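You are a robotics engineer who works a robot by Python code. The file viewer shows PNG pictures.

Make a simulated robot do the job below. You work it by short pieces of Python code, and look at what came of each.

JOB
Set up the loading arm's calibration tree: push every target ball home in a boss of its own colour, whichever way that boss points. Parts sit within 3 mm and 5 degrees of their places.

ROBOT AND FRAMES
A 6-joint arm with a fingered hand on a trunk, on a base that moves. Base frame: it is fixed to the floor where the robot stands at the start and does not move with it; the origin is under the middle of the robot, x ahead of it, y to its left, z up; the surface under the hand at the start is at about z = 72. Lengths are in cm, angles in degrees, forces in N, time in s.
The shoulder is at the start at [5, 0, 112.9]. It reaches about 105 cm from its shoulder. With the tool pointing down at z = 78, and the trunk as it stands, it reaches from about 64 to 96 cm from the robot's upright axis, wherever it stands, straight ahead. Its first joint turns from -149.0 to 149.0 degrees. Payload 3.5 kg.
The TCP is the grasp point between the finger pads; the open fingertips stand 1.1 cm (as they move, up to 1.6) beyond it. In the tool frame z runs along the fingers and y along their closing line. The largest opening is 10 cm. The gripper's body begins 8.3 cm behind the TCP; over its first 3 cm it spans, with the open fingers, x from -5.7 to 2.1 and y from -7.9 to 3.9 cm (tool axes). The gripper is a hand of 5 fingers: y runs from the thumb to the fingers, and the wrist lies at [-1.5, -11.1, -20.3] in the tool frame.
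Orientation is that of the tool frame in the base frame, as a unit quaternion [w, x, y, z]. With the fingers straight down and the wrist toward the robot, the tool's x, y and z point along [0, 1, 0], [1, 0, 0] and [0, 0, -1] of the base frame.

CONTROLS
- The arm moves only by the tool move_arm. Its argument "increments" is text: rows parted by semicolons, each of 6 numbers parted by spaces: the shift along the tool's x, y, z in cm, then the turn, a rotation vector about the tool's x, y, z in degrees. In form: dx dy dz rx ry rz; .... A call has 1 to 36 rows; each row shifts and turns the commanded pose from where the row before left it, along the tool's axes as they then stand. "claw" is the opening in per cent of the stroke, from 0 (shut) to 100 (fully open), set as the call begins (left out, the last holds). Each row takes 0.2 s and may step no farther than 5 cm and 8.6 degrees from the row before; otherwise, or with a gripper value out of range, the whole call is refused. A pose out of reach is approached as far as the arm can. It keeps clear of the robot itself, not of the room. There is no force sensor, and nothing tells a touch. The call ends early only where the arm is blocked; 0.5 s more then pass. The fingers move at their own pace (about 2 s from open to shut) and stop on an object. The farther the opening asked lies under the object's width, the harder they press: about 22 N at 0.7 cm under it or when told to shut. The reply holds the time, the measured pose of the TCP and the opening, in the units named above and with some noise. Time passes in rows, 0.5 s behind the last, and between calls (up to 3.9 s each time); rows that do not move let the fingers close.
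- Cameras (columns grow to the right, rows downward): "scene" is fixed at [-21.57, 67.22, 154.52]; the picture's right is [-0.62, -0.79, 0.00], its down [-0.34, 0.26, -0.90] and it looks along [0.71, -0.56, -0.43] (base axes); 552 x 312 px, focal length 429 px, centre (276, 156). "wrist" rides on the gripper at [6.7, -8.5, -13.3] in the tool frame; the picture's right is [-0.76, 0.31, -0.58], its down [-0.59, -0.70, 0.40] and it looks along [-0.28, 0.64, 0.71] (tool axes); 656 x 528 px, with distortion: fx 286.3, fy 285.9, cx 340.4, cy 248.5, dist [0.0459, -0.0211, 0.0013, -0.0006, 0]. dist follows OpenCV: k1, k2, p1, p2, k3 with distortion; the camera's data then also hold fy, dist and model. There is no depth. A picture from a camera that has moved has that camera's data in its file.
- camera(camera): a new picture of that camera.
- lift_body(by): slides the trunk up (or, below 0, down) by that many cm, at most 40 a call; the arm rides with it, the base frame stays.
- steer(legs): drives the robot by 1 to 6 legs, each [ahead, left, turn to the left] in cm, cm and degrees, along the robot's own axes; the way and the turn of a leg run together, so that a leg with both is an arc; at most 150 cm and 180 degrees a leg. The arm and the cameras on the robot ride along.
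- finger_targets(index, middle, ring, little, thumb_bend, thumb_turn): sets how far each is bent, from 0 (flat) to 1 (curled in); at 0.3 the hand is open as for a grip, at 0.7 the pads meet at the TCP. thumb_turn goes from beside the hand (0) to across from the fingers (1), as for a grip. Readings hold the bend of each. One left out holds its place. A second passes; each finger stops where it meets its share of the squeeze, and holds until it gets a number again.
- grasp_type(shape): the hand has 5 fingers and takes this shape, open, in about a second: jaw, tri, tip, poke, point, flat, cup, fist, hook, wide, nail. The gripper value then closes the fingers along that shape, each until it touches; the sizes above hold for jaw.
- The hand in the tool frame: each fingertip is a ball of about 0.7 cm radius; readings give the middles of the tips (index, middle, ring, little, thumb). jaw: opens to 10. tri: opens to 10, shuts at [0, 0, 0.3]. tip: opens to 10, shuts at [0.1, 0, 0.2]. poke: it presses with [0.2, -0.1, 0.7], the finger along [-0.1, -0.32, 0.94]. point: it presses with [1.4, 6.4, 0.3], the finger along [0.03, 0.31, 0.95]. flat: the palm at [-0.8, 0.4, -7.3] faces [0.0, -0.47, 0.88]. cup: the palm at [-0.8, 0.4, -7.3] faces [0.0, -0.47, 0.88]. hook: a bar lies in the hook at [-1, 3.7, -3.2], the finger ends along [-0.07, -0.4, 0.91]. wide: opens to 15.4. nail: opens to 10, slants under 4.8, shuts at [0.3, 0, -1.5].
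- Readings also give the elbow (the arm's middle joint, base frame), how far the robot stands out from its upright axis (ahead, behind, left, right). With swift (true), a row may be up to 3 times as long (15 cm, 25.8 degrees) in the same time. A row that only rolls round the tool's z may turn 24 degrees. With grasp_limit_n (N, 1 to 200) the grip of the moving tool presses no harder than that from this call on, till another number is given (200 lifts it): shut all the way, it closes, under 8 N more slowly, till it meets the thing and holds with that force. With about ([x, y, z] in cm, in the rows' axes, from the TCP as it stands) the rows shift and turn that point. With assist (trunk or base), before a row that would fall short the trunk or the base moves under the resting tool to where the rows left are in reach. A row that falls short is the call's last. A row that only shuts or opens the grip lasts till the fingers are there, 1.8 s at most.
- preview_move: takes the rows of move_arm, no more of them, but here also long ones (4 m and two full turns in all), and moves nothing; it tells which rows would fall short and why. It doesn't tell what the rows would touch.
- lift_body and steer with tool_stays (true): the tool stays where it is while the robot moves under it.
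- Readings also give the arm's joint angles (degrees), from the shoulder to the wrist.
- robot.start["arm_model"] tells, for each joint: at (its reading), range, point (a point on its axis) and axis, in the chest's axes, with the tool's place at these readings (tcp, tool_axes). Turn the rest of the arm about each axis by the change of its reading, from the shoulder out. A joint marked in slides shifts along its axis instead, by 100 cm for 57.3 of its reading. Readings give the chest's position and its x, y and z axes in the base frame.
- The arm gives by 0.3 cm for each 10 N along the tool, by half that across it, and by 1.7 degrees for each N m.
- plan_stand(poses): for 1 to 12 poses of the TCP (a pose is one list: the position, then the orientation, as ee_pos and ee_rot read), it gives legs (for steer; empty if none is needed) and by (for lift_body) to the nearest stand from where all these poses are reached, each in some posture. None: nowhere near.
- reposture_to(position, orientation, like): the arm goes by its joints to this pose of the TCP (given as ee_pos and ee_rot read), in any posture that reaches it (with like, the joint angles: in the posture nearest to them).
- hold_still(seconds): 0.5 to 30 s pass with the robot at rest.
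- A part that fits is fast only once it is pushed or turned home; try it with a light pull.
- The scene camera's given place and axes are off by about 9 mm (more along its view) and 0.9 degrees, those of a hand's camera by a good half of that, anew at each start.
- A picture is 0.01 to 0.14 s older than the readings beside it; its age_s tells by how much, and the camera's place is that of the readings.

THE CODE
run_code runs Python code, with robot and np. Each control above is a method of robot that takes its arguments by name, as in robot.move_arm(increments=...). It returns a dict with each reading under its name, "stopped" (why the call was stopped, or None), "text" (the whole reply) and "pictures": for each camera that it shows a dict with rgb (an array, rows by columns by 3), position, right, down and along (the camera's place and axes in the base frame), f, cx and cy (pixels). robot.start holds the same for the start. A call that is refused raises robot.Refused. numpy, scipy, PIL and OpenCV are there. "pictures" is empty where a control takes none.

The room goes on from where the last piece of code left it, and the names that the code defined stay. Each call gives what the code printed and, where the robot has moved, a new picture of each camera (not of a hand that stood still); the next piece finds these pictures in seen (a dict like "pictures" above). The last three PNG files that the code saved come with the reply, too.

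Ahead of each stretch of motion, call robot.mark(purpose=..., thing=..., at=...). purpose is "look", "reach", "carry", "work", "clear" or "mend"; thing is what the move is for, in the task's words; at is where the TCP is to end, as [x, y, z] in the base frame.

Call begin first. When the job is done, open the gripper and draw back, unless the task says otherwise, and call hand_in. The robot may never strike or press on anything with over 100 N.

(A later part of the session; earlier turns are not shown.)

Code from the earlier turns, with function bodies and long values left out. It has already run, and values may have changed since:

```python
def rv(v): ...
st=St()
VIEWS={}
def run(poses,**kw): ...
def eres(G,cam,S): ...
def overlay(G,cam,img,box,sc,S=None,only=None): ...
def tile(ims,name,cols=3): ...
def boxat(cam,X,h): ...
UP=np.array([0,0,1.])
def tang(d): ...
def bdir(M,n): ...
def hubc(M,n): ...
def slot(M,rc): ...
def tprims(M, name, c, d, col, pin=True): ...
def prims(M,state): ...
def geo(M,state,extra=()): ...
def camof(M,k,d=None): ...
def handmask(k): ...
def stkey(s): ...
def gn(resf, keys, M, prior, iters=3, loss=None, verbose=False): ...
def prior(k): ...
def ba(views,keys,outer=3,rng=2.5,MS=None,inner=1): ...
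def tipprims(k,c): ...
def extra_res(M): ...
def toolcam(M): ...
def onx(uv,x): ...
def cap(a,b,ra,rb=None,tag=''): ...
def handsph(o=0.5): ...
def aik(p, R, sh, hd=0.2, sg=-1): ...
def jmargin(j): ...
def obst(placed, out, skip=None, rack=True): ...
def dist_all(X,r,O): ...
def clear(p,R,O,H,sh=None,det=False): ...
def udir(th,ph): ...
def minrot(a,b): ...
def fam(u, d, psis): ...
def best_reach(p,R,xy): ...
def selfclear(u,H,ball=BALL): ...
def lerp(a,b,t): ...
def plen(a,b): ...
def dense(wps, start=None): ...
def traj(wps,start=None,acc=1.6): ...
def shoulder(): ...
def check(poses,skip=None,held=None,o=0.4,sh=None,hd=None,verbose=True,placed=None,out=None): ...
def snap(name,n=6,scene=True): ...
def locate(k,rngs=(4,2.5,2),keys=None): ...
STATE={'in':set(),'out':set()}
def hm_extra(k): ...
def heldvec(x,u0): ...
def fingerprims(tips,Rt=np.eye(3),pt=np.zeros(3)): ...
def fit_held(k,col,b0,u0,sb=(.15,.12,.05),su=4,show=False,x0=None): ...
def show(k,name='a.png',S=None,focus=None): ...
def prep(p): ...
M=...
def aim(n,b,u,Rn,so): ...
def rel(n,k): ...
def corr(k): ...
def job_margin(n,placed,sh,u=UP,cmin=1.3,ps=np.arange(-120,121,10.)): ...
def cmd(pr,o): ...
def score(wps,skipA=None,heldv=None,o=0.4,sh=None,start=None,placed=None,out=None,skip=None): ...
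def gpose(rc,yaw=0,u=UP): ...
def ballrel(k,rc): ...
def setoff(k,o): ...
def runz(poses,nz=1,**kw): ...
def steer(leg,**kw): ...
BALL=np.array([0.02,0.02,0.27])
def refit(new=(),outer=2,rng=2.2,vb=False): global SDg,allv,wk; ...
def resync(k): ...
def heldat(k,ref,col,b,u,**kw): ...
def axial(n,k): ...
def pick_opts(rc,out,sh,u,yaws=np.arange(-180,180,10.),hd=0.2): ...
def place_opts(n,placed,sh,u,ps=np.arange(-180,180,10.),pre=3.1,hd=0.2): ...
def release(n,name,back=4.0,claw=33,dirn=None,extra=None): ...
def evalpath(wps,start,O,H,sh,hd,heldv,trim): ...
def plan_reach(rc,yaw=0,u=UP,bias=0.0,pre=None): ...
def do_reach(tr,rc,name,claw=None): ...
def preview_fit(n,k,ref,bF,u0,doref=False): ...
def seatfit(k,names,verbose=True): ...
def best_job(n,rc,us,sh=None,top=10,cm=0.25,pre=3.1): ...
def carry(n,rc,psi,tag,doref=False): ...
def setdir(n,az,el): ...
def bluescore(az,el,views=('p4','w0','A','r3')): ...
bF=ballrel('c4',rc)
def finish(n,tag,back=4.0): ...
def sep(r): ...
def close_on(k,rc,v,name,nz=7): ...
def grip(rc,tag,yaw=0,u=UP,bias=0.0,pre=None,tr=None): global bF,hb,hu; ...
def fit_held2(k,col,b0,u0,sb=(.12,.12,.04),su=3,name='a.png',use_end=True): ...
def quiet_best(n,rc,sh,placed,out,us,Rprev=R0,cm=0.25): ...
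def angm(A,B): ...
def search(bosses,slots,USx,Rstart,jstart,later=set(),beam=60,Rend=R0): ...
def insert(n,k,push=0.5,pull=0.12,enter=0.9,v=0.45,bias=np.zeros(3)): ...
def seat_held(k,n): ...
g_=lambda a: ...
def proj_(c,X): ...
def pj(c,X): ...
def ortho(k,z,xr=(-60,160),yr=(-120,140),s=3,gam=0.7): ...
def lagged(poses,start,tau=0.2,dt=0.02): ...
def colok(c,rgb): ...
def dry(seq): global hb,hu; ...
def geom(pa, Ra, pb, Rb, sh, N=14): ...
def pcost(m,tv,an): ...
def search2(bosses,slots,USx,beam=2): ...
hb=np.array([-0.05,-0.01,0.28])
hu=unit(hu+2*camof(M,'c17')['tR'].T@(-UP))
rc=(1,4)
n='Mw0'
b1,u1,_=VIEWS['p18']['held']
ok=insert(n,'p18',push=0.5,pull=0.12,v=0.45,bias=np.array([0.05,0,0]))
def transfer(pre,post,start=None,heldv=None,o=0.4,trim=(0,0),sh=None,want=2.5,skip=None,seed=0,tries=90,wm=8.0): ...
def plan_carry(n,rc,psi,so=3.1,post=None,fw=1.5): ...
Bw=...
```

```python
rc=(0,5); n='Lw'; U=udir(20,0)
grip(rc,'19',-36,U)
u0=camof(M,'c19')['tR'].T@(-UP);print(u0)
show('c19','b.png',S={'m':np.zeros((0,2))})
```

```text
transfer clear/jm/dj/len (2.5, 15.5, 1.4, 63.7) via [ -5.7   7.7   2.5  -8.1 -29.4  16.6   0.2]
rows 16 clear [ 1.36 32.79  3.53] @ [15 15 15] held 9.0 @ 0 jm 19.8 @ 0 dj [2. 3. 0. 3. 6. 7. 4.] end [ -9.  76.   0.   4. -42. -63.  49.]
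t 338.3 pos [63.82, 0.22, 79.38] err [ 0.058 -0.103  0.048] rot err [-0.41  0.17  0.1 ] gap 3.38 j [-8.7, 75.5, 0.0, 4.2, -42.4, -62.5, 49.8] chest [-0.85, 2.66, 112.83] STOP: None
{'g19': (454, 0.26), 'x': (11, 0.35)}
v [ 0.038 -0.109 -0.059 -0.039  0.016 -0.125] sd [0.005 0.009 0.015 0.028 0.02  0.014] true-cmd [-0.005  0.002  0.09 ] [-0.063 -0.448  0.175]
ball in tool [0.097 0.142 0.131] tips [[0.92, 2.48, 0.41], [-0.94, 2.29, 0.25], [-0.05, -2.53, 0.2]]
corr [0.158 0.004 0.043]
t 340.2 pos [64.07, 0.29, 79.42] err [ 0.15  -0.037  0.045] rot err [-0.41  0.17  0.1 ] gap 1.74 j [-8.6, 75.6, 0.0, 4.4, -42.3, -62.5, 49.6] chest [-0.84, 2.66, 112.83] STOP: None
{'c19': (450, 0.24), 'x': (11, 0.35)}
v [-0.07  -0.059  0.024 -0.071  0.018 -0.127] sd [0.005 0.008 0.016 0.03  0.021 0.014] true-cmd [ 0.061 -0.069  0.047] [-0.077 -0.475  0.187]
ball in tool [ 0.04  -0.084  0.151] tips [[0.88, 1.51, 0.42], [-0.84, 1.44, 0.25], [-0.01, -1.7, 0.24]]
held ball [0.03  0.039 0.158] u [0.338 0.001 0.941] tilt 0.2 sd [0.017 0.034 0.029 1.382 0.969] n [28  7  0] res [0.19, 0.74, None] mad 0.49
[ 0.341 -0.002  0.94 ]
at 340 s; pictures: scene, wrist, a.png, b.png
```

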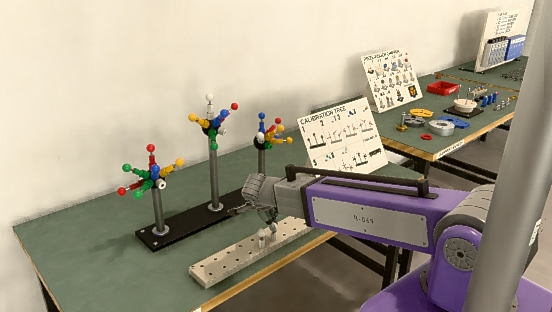

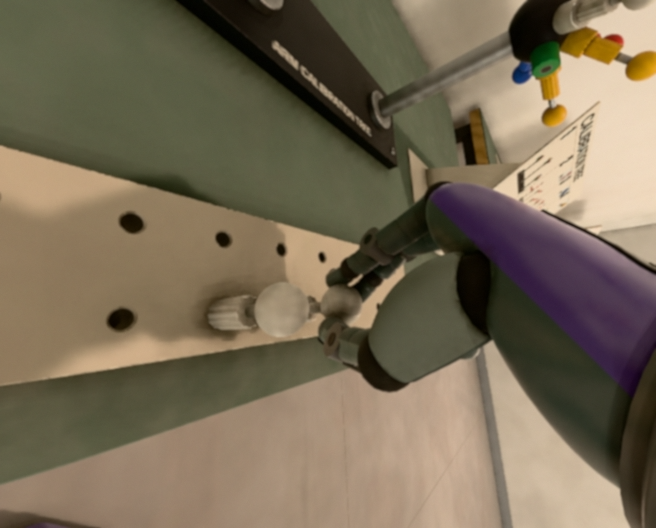

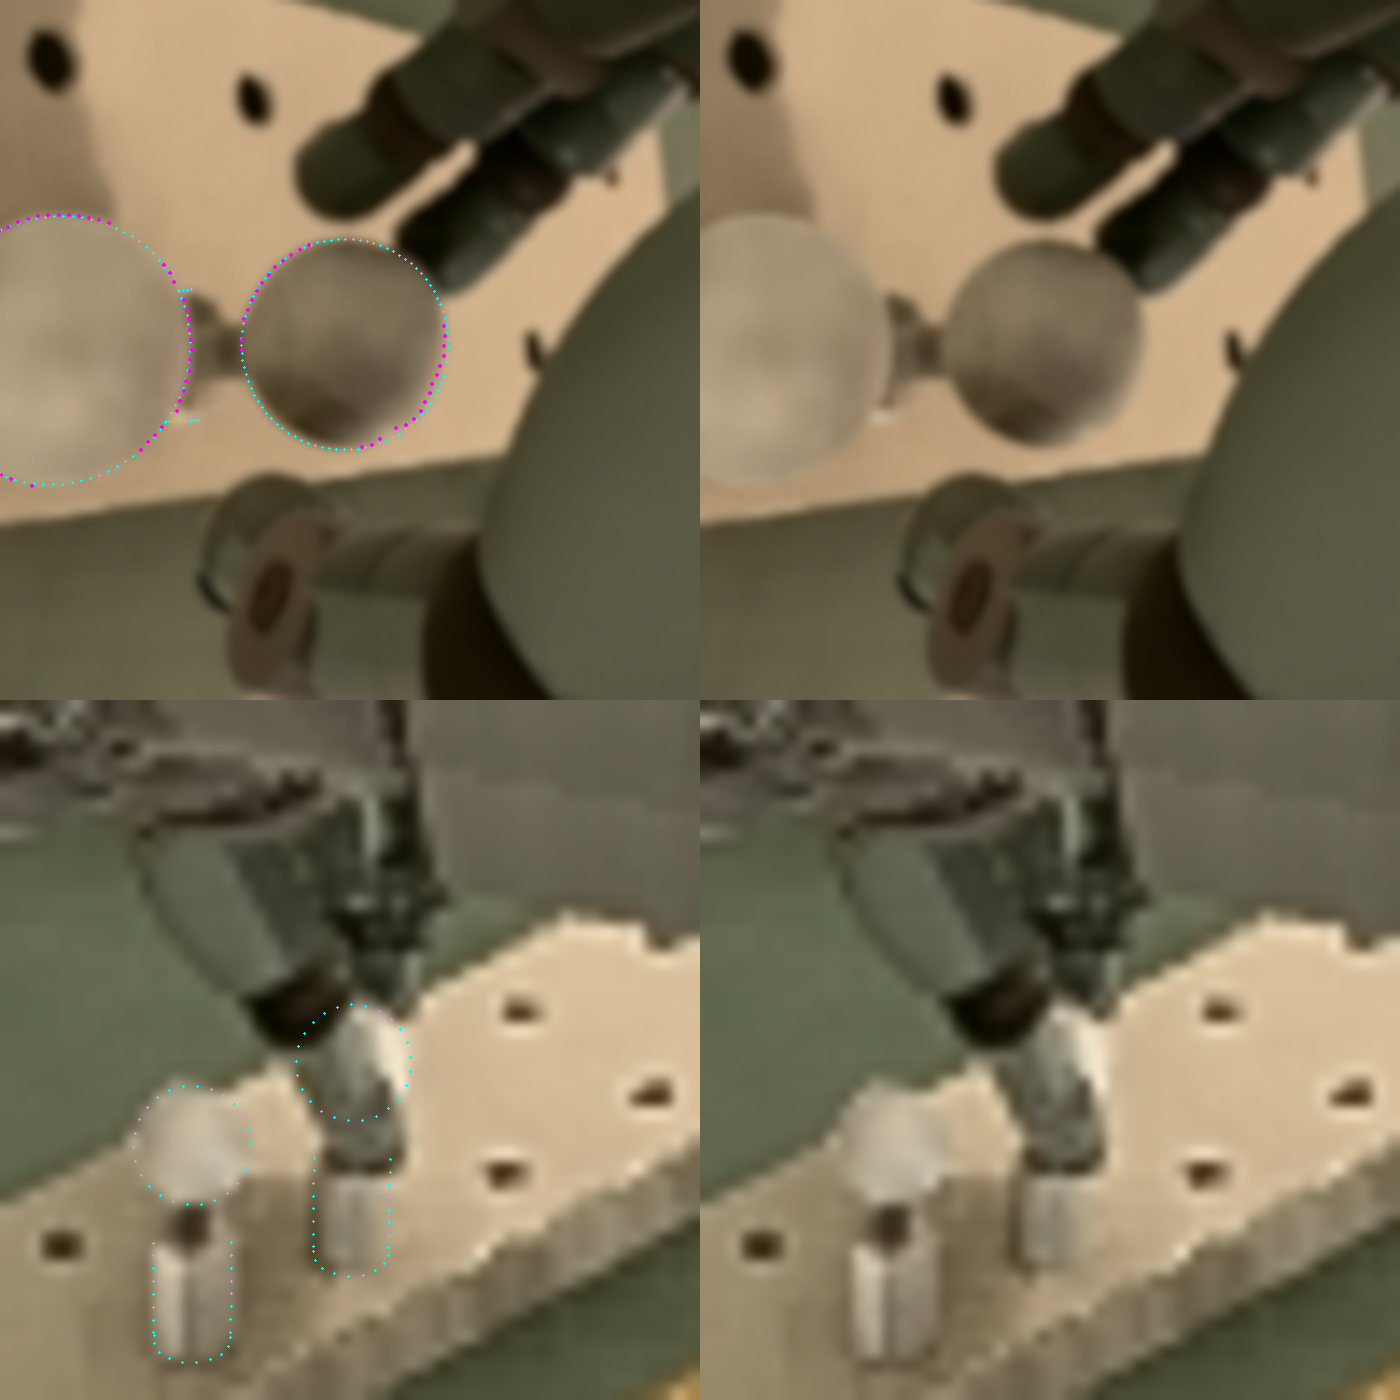

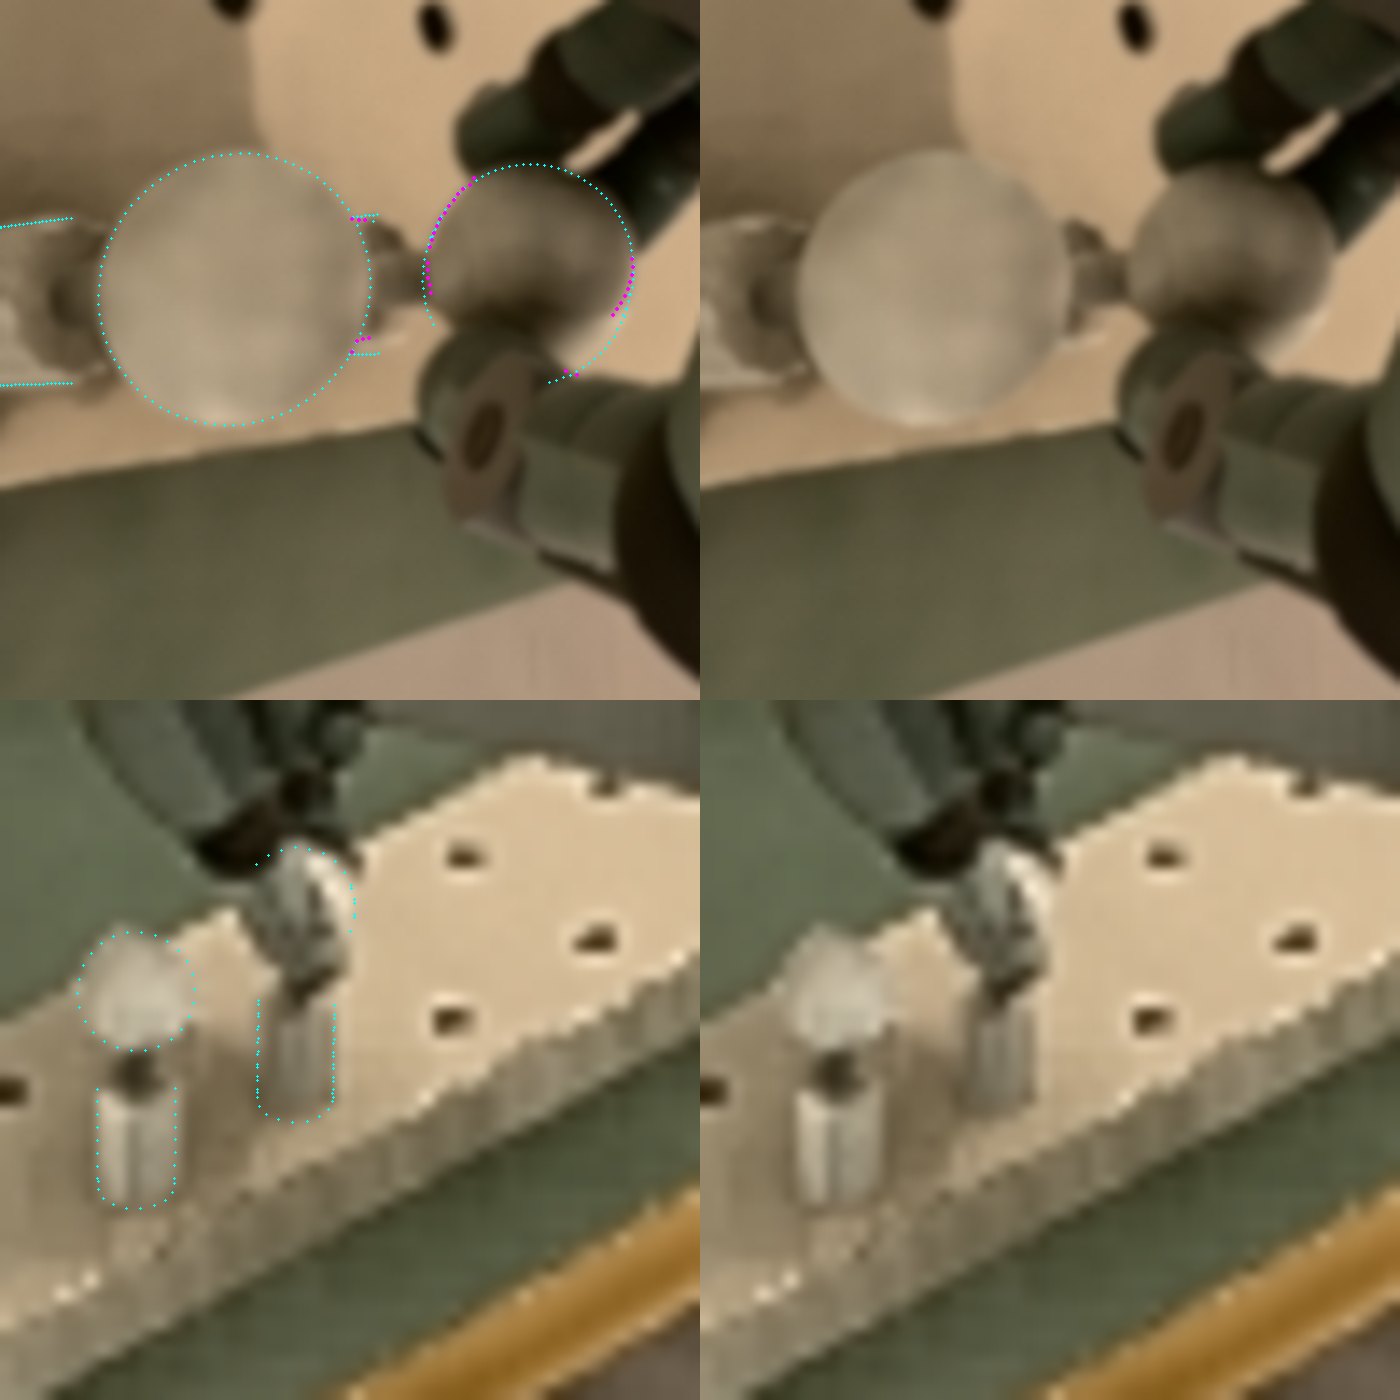

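```python
def lagcheck(tr,b,u,tau=0.25):
    O=obst(STATE['in'],STATE['out'],None);Hh=np.array([(*b,1.22),(*(b+u*3),.85),(*(b+u*4.4),.85),(*(b+u*5.5),.38),(*(b+u*6.3),.38)])
    Q=lagged(tr,(st.p,st.R),tau);p=np.array([q[0] for q in Q]);R=np.array([q[1] for q in Q]);X=p[:,None]+np.einsum('nij,kj->nki',R,Hh[:,:3]);D=dist_all(X,Hh[:,3],O)[0].min(1)
    c=clear(p,R,O,handsph(0),shoulder());print('held',D[::10].round(1));print('hand',c[::10].round(1));return D[:len(D)//2].min(),c.min()
trC,cc=plan_carry(n,rc,0);a_,b_=lagcheck(trC,hb,hu)
assert a_>1.5 and b_>1.0 and cc[2]>6
robot.mark(purpose='carry',thing='white target ball',at=aim(n,hb,hu,trC[-1][1],0)[0].tolist())
r=run(trC);print(r['fingertips']);assert r['stopped'] is None and 1.0<r['finger_gap']<2.3
preview_fit(n,'p19','c19',bF,u0)
b1,u1,_=VIEWS['p19']['held']
b2,u2=fit_held2('p19','w',b1,u1,su=1.5,name='b.png');rel(n,'p19')
```

```text
transfer clear/jm/dj/len (4.7, 9.1, 2.2, 55.9) via None
rows 18 clear [ 1.59 33.14  3.07] @ [ 0  0 16] held 0.93 @ 17 jm 9.1 @ 8 dj [ 2.  3.  0.  2. 10.  6. 13.] end [ -30.   64.    0.   11. -129.  -80.  156.]
held [ 2.2  2.2  2.3  2.6  2.6  2.8  3.   3.9  5.4  7.2  9.1 11.1 12.8 12.9 10.5  8.4  6.3  4.2  2.5  1.6  1.2  1. ]
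hand [ 1.2  1.3  1.7  2.3  3.7  5.2  6.2  6.8  7.4  8.3  9.4 10.8 12.4 12.9 11.9  9.5  6.8  4.9  3.9  3.5  3.3  3.2]
t 344.4 pos [76.24, 24.69, 91.99] err [ 0.093 -0.009  0.033] rot err [-0.2  -0.14  0.15] gap 1.61 j [-29.9, 63.7, 0.0, 11.3, -128.9, -80.9, 156.2] chest [-0.84, 2.72, 112.83] STOP: None
[[0.95, 1.39, 0.29], [-0.78, 1.38, 0.33], [-2.31, -1.88, -5.51], [-3.19, -1.69, -6.31], [-0.13, -1.66, 0.23]]
{'p19': (837, 0.31), 'x': (11, 0.35)}
v [ 0.049 -0.041  0.101 -0.108 -0.142  0.067] sd [0.004 0.005 0.006 0.021 0.015 0.011] true-cmd [0.205 0.027 0.01 ] [ 0.139 -0.205 -0.402]
held ball [-0.004  0.073  0.145] u [ 0.326 -0.016  0.945] tilt 1.2 sd [0.02  0.031 0.036 0.374 0.3  ] n [34 33 18] res [-0.04, 0.02, 0.04] mad 0.17
{'p19': (836, 0.32), 'x': (11, 0.35)}
v [ 0.05  -0.041  0.101 -0.108 -0.142  0.067] sd [0.004 0.005 0.006 0.021 0.015 0.011] true-cmd [0.205 0.027 0.01 ] [ 0.14  -0.204 -0.402]
tip axial/lateral(tool) (np.float64(1.63), array([-0.13, -0.09,  0.05]))  ball (np.float64(8.13), array([ 0.  , -0.06, -0.  ])) angle 1.3
held2 ball [0.    0.072 0.138] u [ 0.328 -0.018  0.945] tilt 0.2 sd [0.018 0.027 0.032 0.471 0.312] off [-0.02   0.103] e [-0.01] n 84 [18 13  9]
tip axial/lateral(tool) (np.float64(1.64), array([-0.11, -0.11,  0.04]))  ball (np.float64(8.14), array([ 0.01, -0.06, -0.  ])) angle 1.2
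at 344 s; pictures: scene, wrist, a.png, b.png
```

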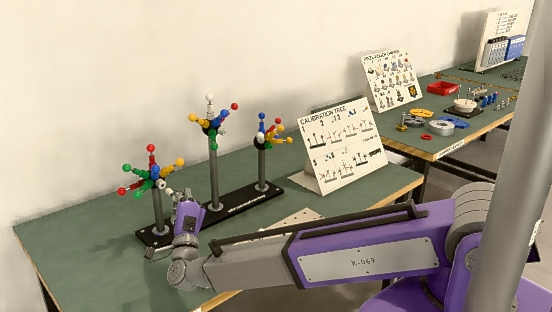

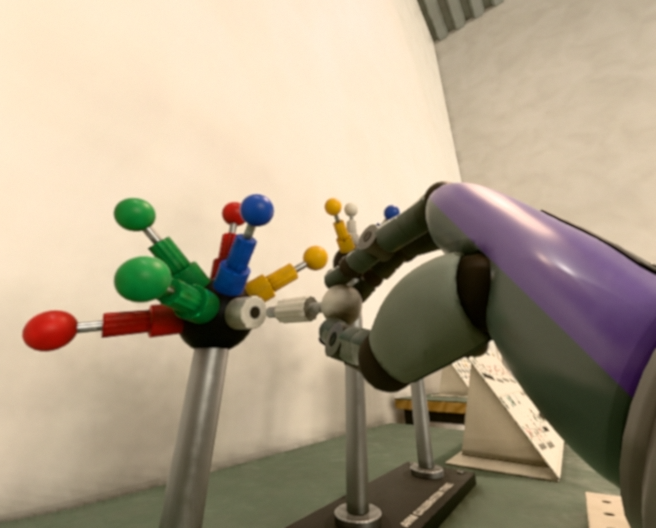

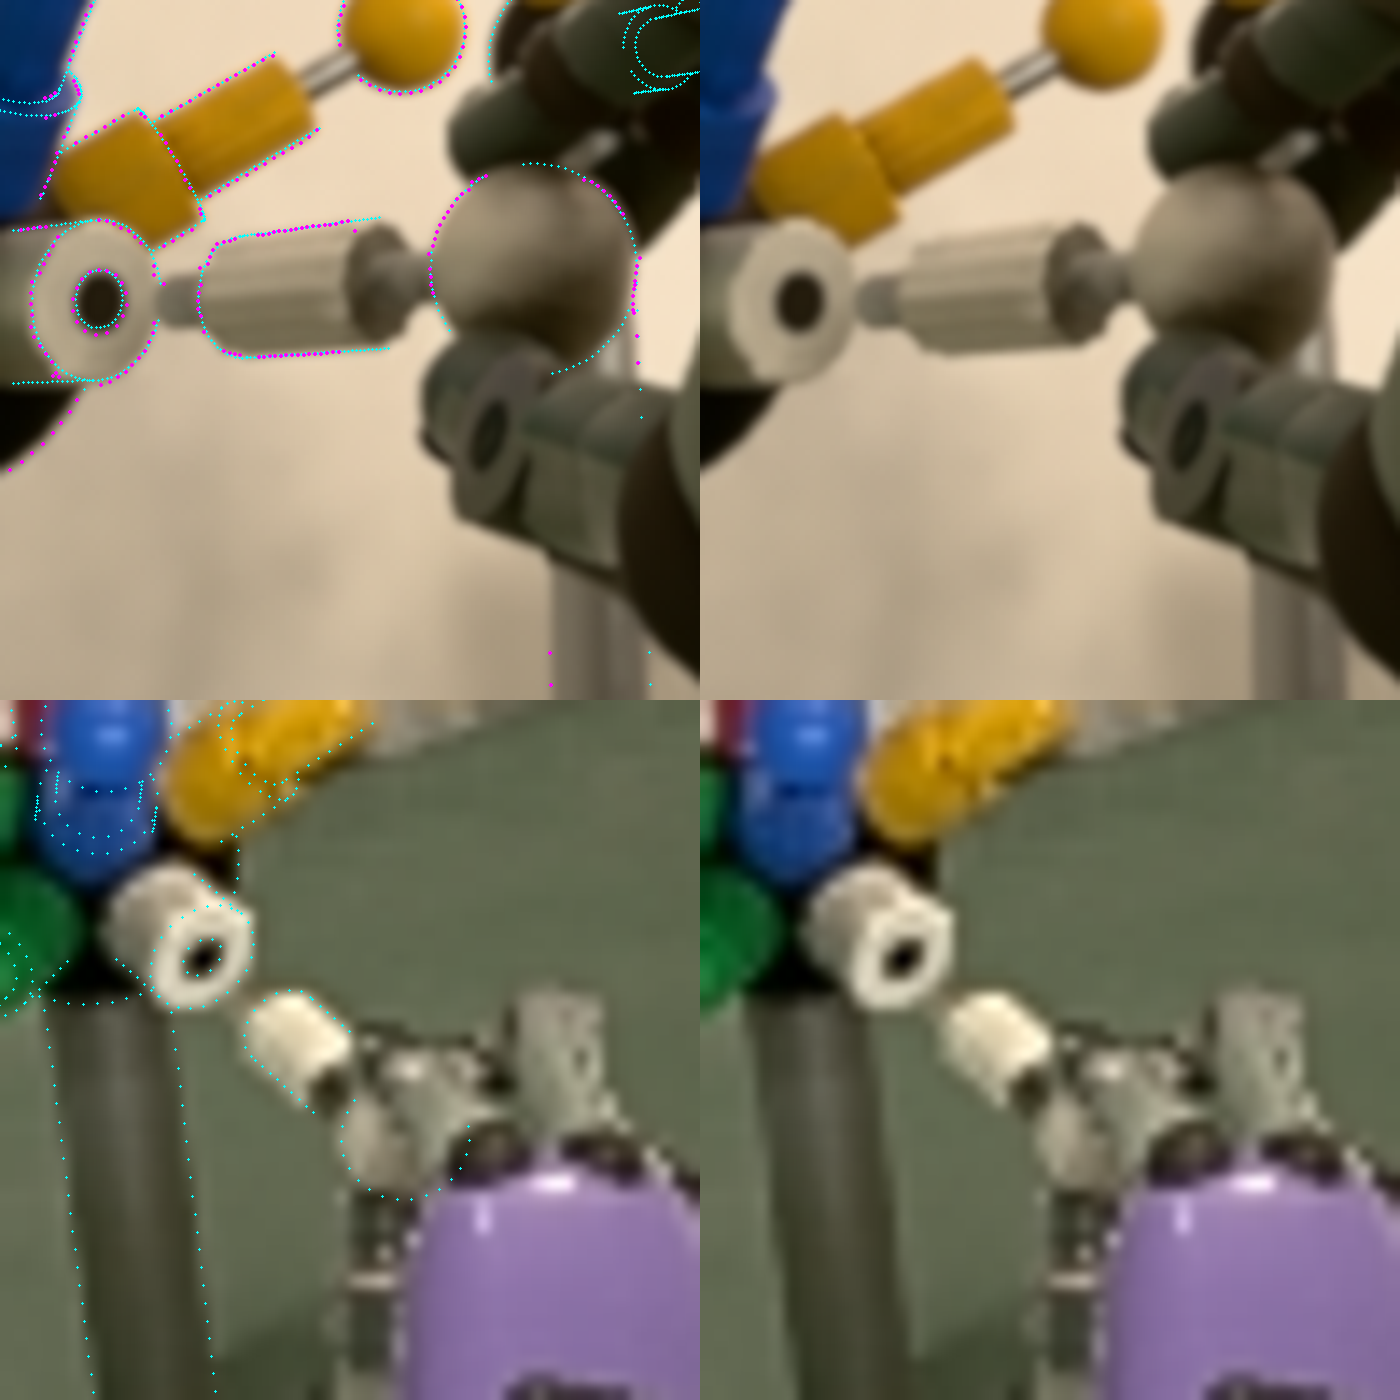

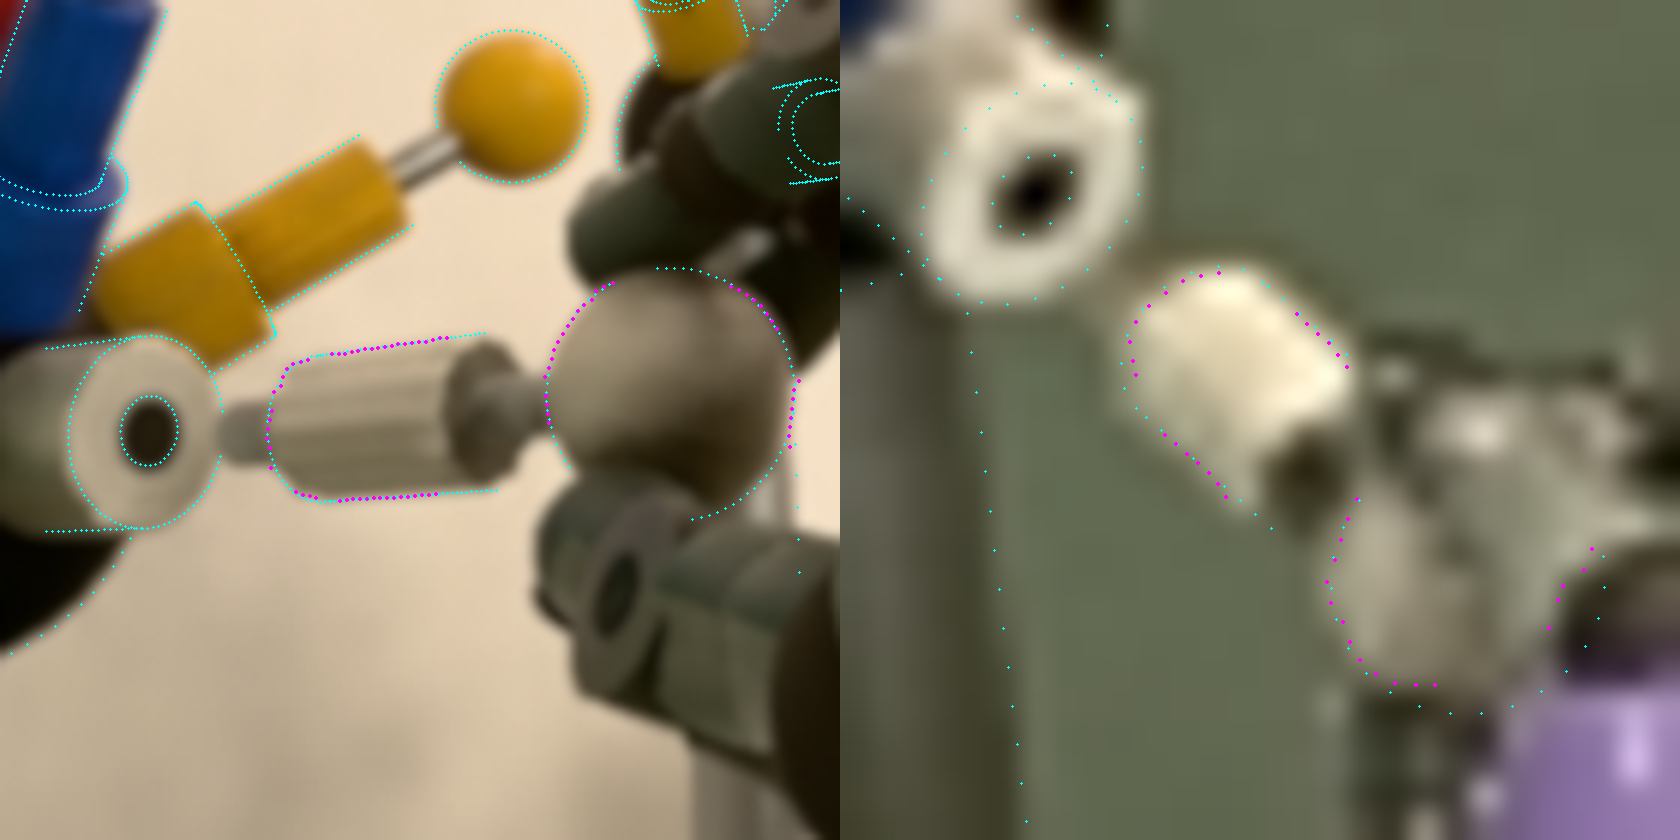

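```python
ok=insert(n,'p19',push=0.5,pull=0.12,v=0.42);print(ok)
if 'hp19' in VIEWS:
    o=seat_held('hp19',n)
    if ok or abs(o[n][0])<0.08:
        release(n,'r19');seatfit('r19_s',[n])
        dry([((0,4),'Mw1',(0,0),-80,120)]);dry([((0,4),'Mw1',(0,0),-60,115)]);dry([((0,4),'Mw1',(13,0),-45,90)])
```

```text
t 345.9 pos [78.41, 24.83, 92.21] err [0.074 0.011 0.048] rot err [ 0.02 -0.24  0.19] gap 1.6 j [-28.9, 64.4, 0.0, 12.2, -130.3, -79.4, 157.2] chest [-0.84, 2.71, 112.83] STOP: None
{'ip19': (766, 0.29), 'x': (11, 0.35)}
v [ 0.072 -0.025  0.078 -0.049 -0.075  0.008] sd [0.003 0.004 0.006 0.02  0.015 0.011] true-cmd [0.167 0.066 0.052] [ 0.198  0.065 -0.31 ]
held ball [0.02  0.066 0.131] u [ 0.305 -0.01   0.952] tilt 1.5 sd [0.042 0.069 0.093 0.596 0.494] n [23 18  7] res [-0.08, 0.25, 0.05] mad 0.33
tip axial/lateral(tool) (np.float64(-0.53), array([-0.08,  0.03,  0.03]))  ball (np.float64(5.97), array([ 0.07,  0.02, -0.03])) angle 1.4
give 0.02 standoff 0.90 lat 0.08
t 348.0 pos [79.38, 24.9, 92.18] err [ 0.268  0.024 -0.036] rot err [ 0.09 -0.08  0.  ] gap 1.45 j [-28.5, 64.6, 0.0, 12.6, -130.5, -78.9, 157.3] chest [-0.78, 2.67, 112.94] STOP: None
{'hp19': (775, 0.31), 'x': (11, 0.35)}
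v [-0.02  -0.003  0.033 -0.031 -0.172  0.167] sd [0.003 0.004 0.006 0.02  0.015 0.012] true-cmd [ 0.295  0.001 -0.05 ] [ 0.189  0.123 -0.214]
held ball [0.056 0.019 0.141] u [ 0.336 -0.011  0.942] tilt 0.6 sd [0.041 0.064 0.089 0.448 0.327] n [23 24  1] res [-0.07, -0.3, -2.04] mad 0.45
SEAT standoff -0.02 lat 0.10 tips [[0.91, 1.39, 0.46], [-0.78, 1.38, 0.33], [-2.31, -1.88, -5.51], [-3.19, -1.69, -6.31], [0.07, -1.78, 0.33]]
True
seat Lw axial -0.03 lateral 0.01 sd 0.07 n 8
rows 3 clear [ 5.17 54.15  2.79] @ [0 0 2] held 9.0 @ 0 jm 14.3 @ 2 dj [1. 1. 0. 1. 0. 1. 0.] end [ -30.   63.    0.   11. -130.  -81.  158.]
t 350.1 pos [75.1, 24.55, 92.09] err [-0.032 -0.037  0.154] rot err [0.03 0.06 0.24] gap 3.45 j [-30.1, 63.1, 0.0, 10.8, -129.8, -81.1, 157.5] chest [-0.77, 2.68, 112.73] STOP: None
[[0.84, 2.44, 0.35], [-0.84, 2.38, 0.33], [-2.22, -1.69, -4.1], [-3.34, -1.57, -4.89], [0.03, -2.41, 0.3]]
{'r19': (820, 0.3), 'x': (11, 0.35)}
v [ 0.031 -0.081  0.116 -0.054 -0.264 -0.07 ] sd [0.004 0.006 0.007 0.022 0.015 0.011] true-cmd [ 0.091 -0.     0.087] [ 0.167  0.034 -0.207]
seat Lw axial -0.05 lateral 0.12 sd 0.06 n 52
seat Lw axial 0.07 lateral 0.00 sd 0.16 n 22
(0, 4) Mw1 (0, 0) -80 120 | reach 17 [ 2.7 15.5] dj 8.0 | carry 20 [ 4.8  0.9 14.7] dj 11.0 end [ 13.  82.   0.   5.  67. -31.  79.]

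(0, 4) Mw1 (0, 0) -60 115 | reach 16 [ 2.7 13.2] dj 10.0 | carry 21 [ 4.8  0.9 12.8] dj 9.0 end [ 12.  81.   0.   5.  70. -28.  73.]

(0, 4) Mw1 (13, 0) -45 90 | reach 17 [ 2.6 15.6] dj 11.0 | carry 21 [ 4.7  0.9 17.2] dj 8.0 end [ 13.  83.   0.   5.  63. -32.  62.]
at 350 s; pictures: scene, wrist, a.png
```

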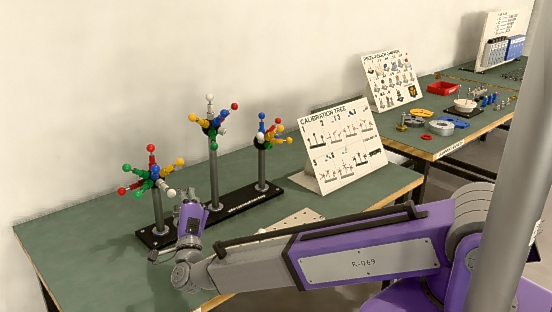

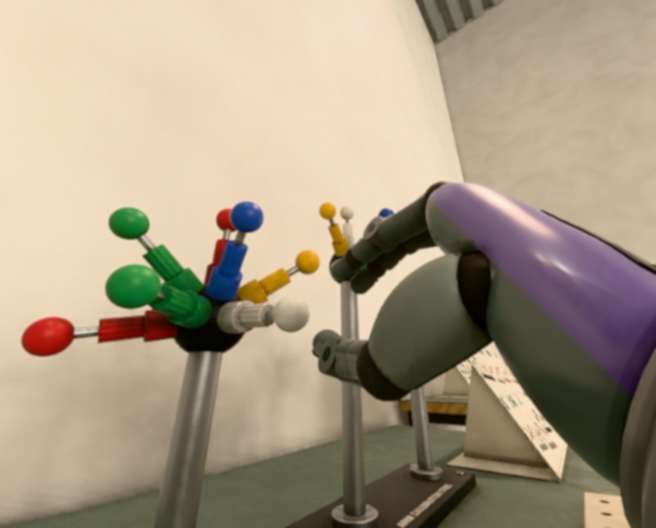

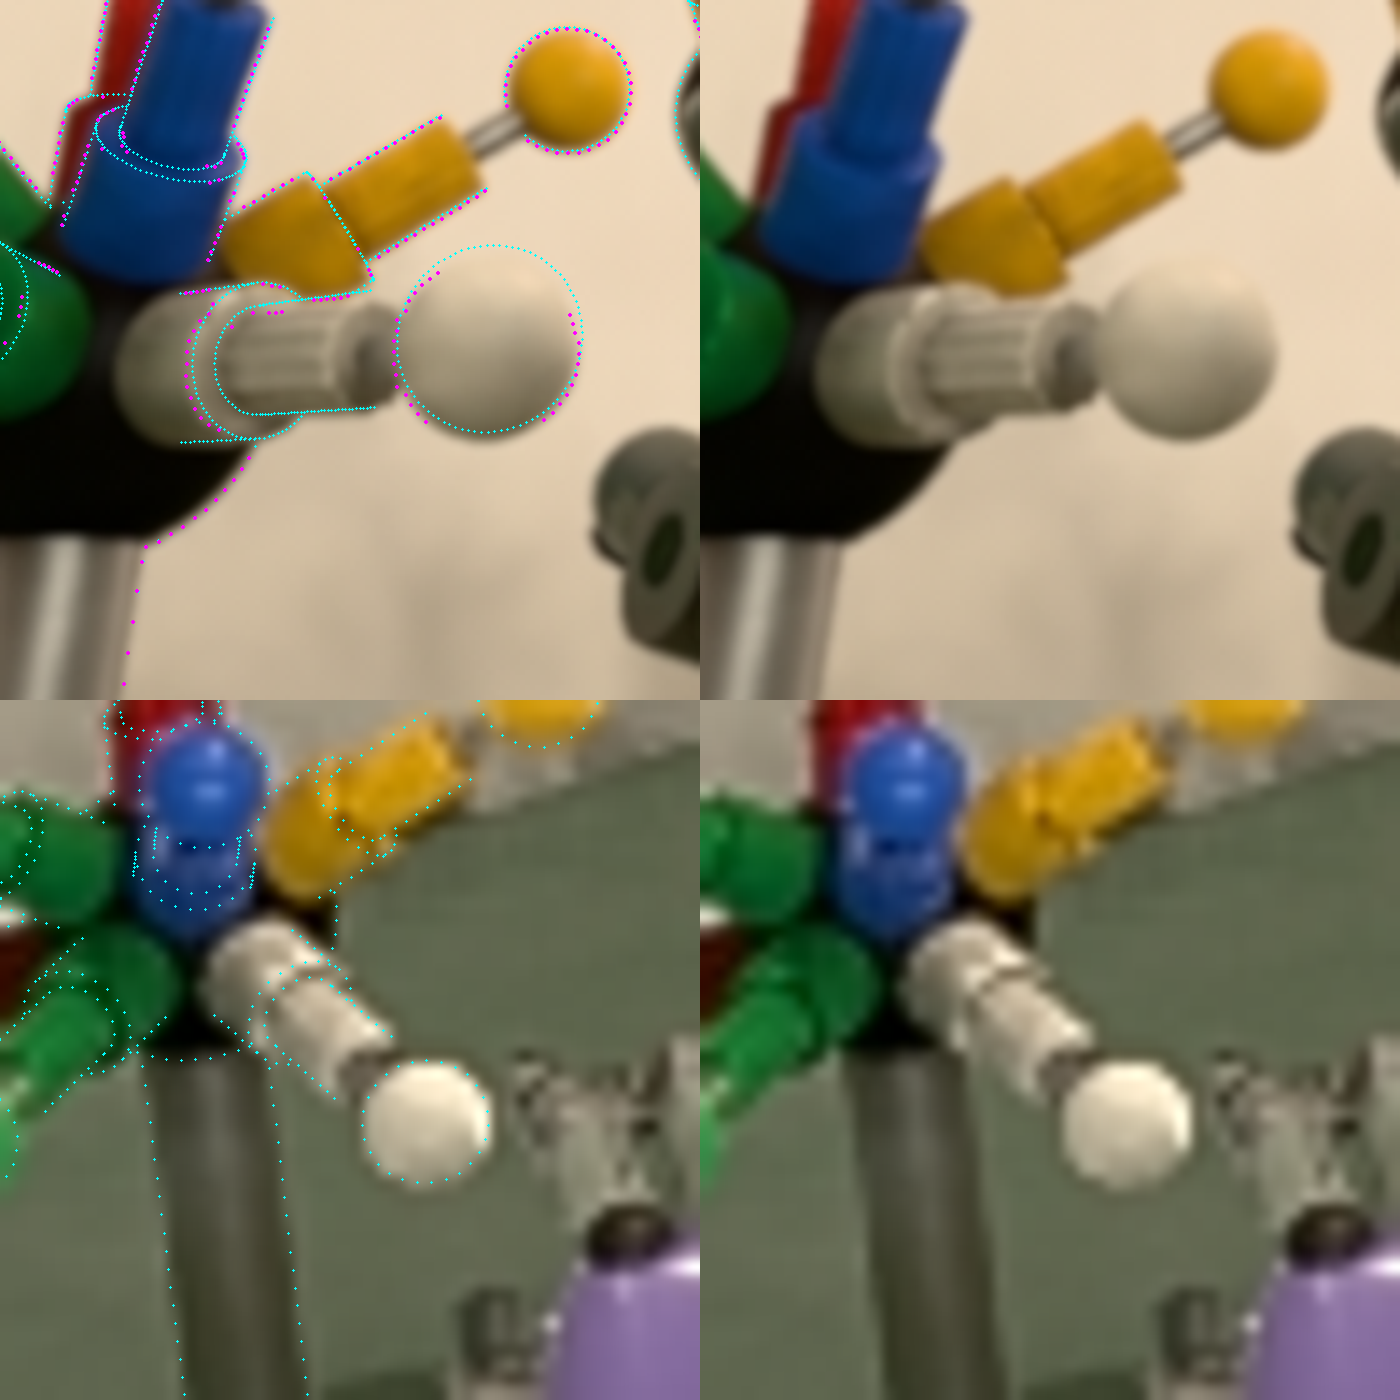

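```python
def zoomb(ks,n,half=45,sc=8,off=6.5,name='a.png'):
    ims=[]
    for k in ks:
        p=VIEWS[k];c=camof(M,k);F=hubc(M,n)+bdir(M,n)*off
        stt={'in':set(p['state']['in'])|({n} if k[0] in 'hr' else set()),'out':p['state']['out']}
        q=dict(p);a=p['rgb'];lo,hi=np.percentile(a,[2,99.5]);q['rgb']=np.clip((a-60)*1.3,0,255)
        ims.append(overlay(geo(M,stt,()),c,q['rgb'],boxat(c,F,half),sc))
    tile(ims,name,2)
zoomb(['p19','ip19','hp19','r19'],'Lw',half=50)
print(M['dLw'],M['lLw'])
```

```text
[-1.591 -0.821] [-0.031]
at 350 s; pictures: a.png
```

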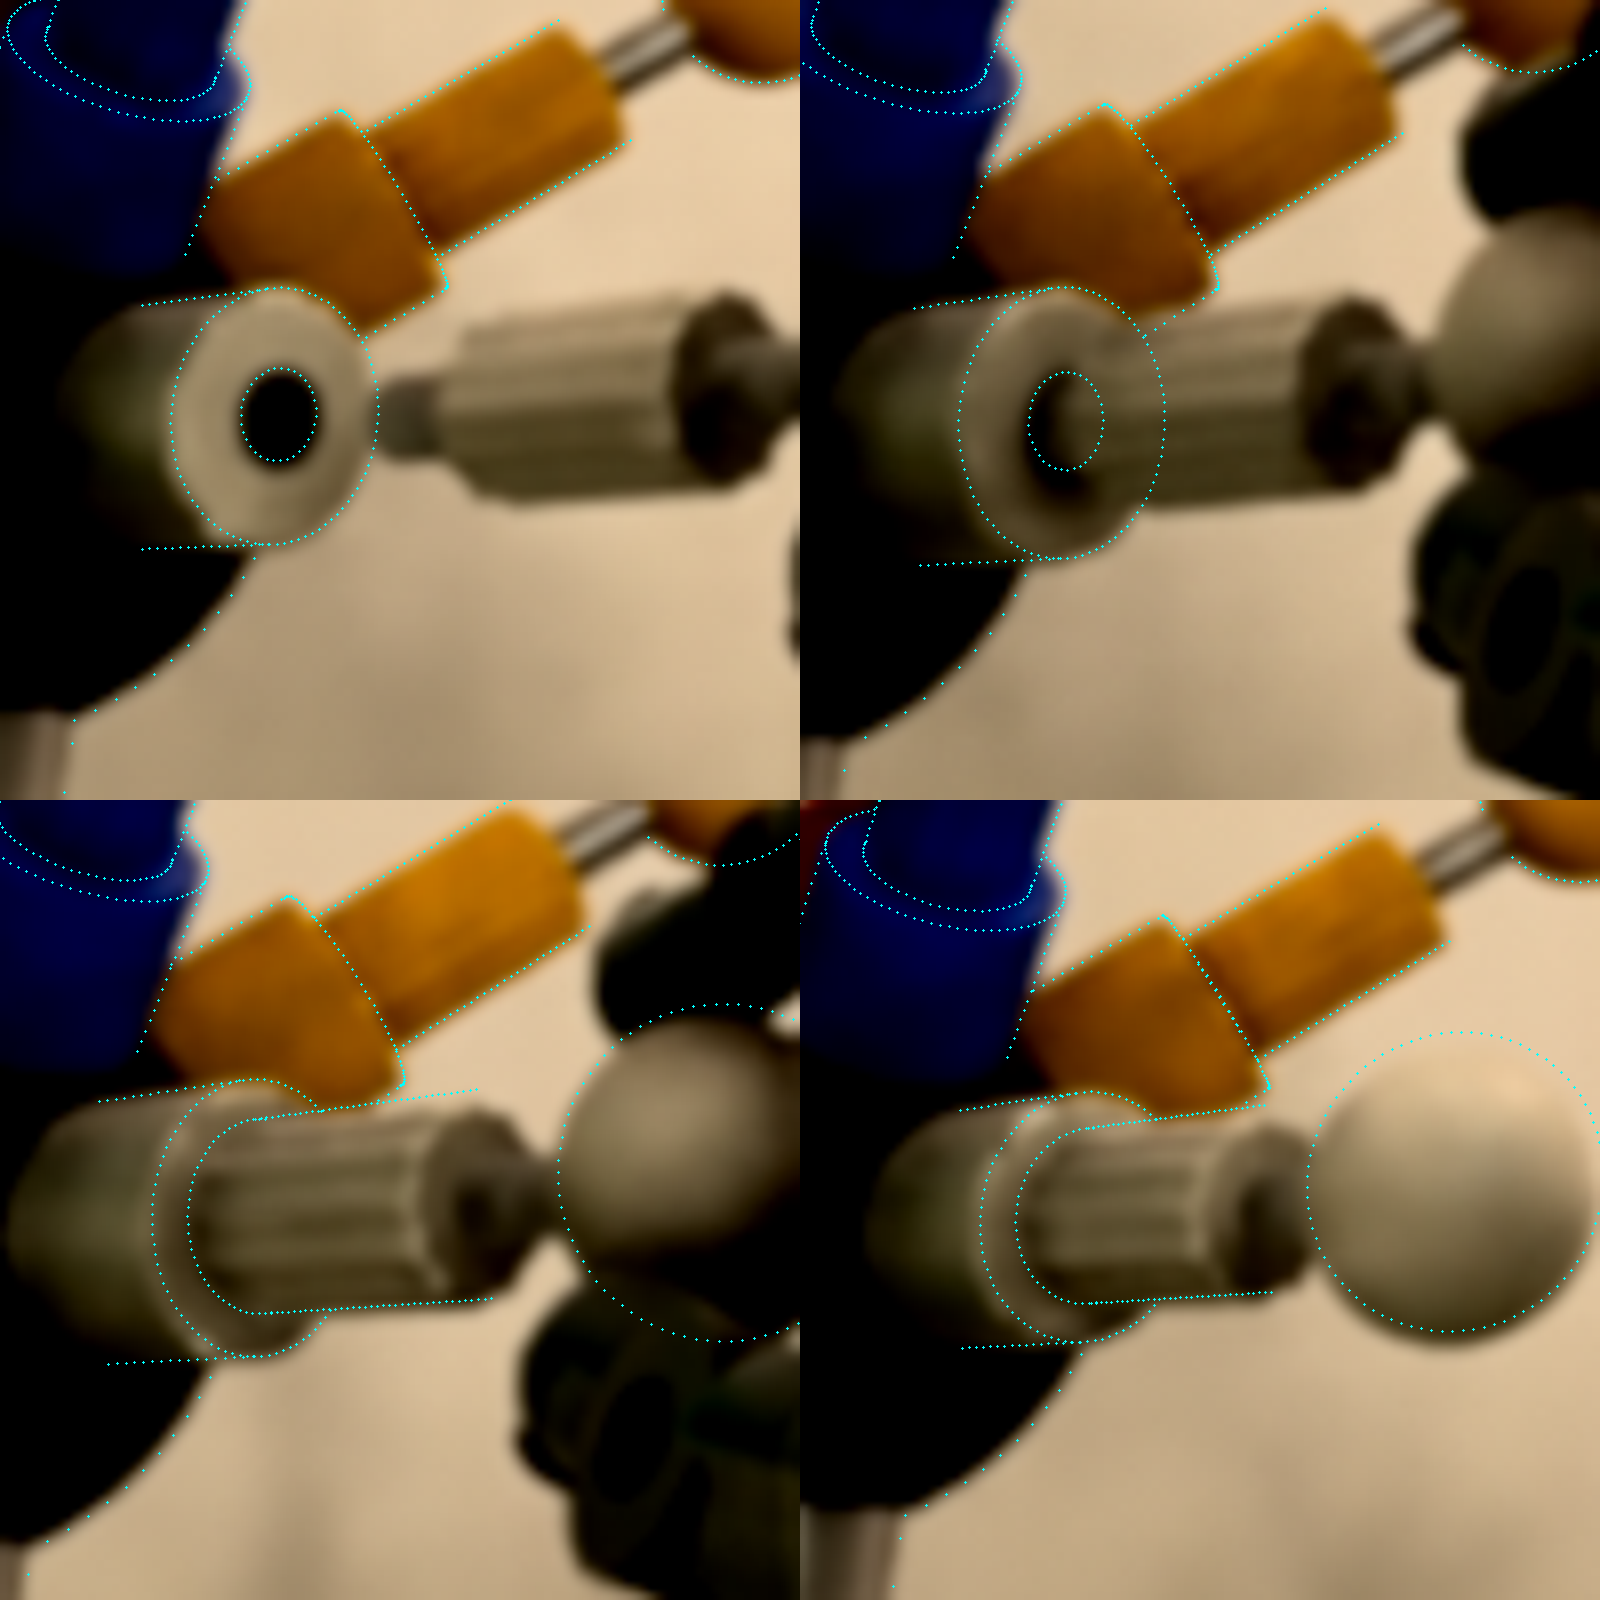

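```python
rc=(0,4); n='Mw1'
grip(rc,'20',-75)
u0=camof(M,'c20')['tR'].T@(-UP);print(u0)
show('c20','b.png',S={'m':np.zeros((0,2))})
```

```text
transfer clear/jm/dj/len (4.2, 14.4, 1.7, 49.2) via None
rows 16 clear [ 2.71 36.18  3.51] @ [ 0 15  0] held 9.0 @ 0 jm 15.6 @ 0 dj [3. 3. 0. 1. 9. 3. 7.] end [-12.  77.   0.   5. -38. -76.  93.]
t 353.7 pos [63.49, 4.79, 79.38] err [-0.045 -0.067  0.007] rot err [-0.26  0.04  0.01] gap 3.44 j [-12.6, 76.7, 0.0, 5.3, -38.2, -75.9, 93.0] chest [-0.76, 2.63, 112.73] STOP: None
{'g20': (137, 0.22), 'x': (11, 0.35)}
v [ 0.014 -0.058  0.028 -0.066 -0.016 -0.086] sd [0.013 0.014 0.022 0.028 0.061 0.035] true-cmd [-0.051 -0.008 -0.021] [-0.301 -0.135  0.075]
ball in tool [0.077 0.015 0.089] tips [[0.84, 2.44, 0.35], [-0.84, 2.38, 0.33], [-0.05, -2.41, 0.25]]
corr [0.047 0.011 0.111]
t 355.6 pos [63.65, 4.94, 79.47] err [ 0.068  0.072 -0.014] rot err [-0.26  0.04  0.13] gap 1.52 j [-12.6, 76.9, 0.0, 5.4, -38.2, -76.0, 92.9] chest [-0.76, 2.63, 112.73] STOP: None
{'c20': (114, 0.26), 'x': (11, 0.35)}
v [ 0.003  0.037 -0.052 -0.095 -0.118 -0.105] sd [0.017 0.016 0.03  0.03  0.082 0.038] true-cmd [0.083 0.038 0.037] [-0.362 -0.047 -0.018]
ball in tool [-0.111  0.009  0.26 ] tips [[0.9, 1.36, 0.47], [-0.85, 1.53, 0.24], [-0.02, -1.74, 0.25]]
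held ball [-0.097  0.062  0.252] u [-0.    -0.014  1.   ] tilt 0.8 sd [0.019 0.026 0.028 1.123 0.666] n [38 18  1] res [-0.03, -0.17, 0.58] mad 0.13
[ 0.008 -0.003  1.   ]
at 356 s; pictures: scene, wrist, a.png, b.png
```

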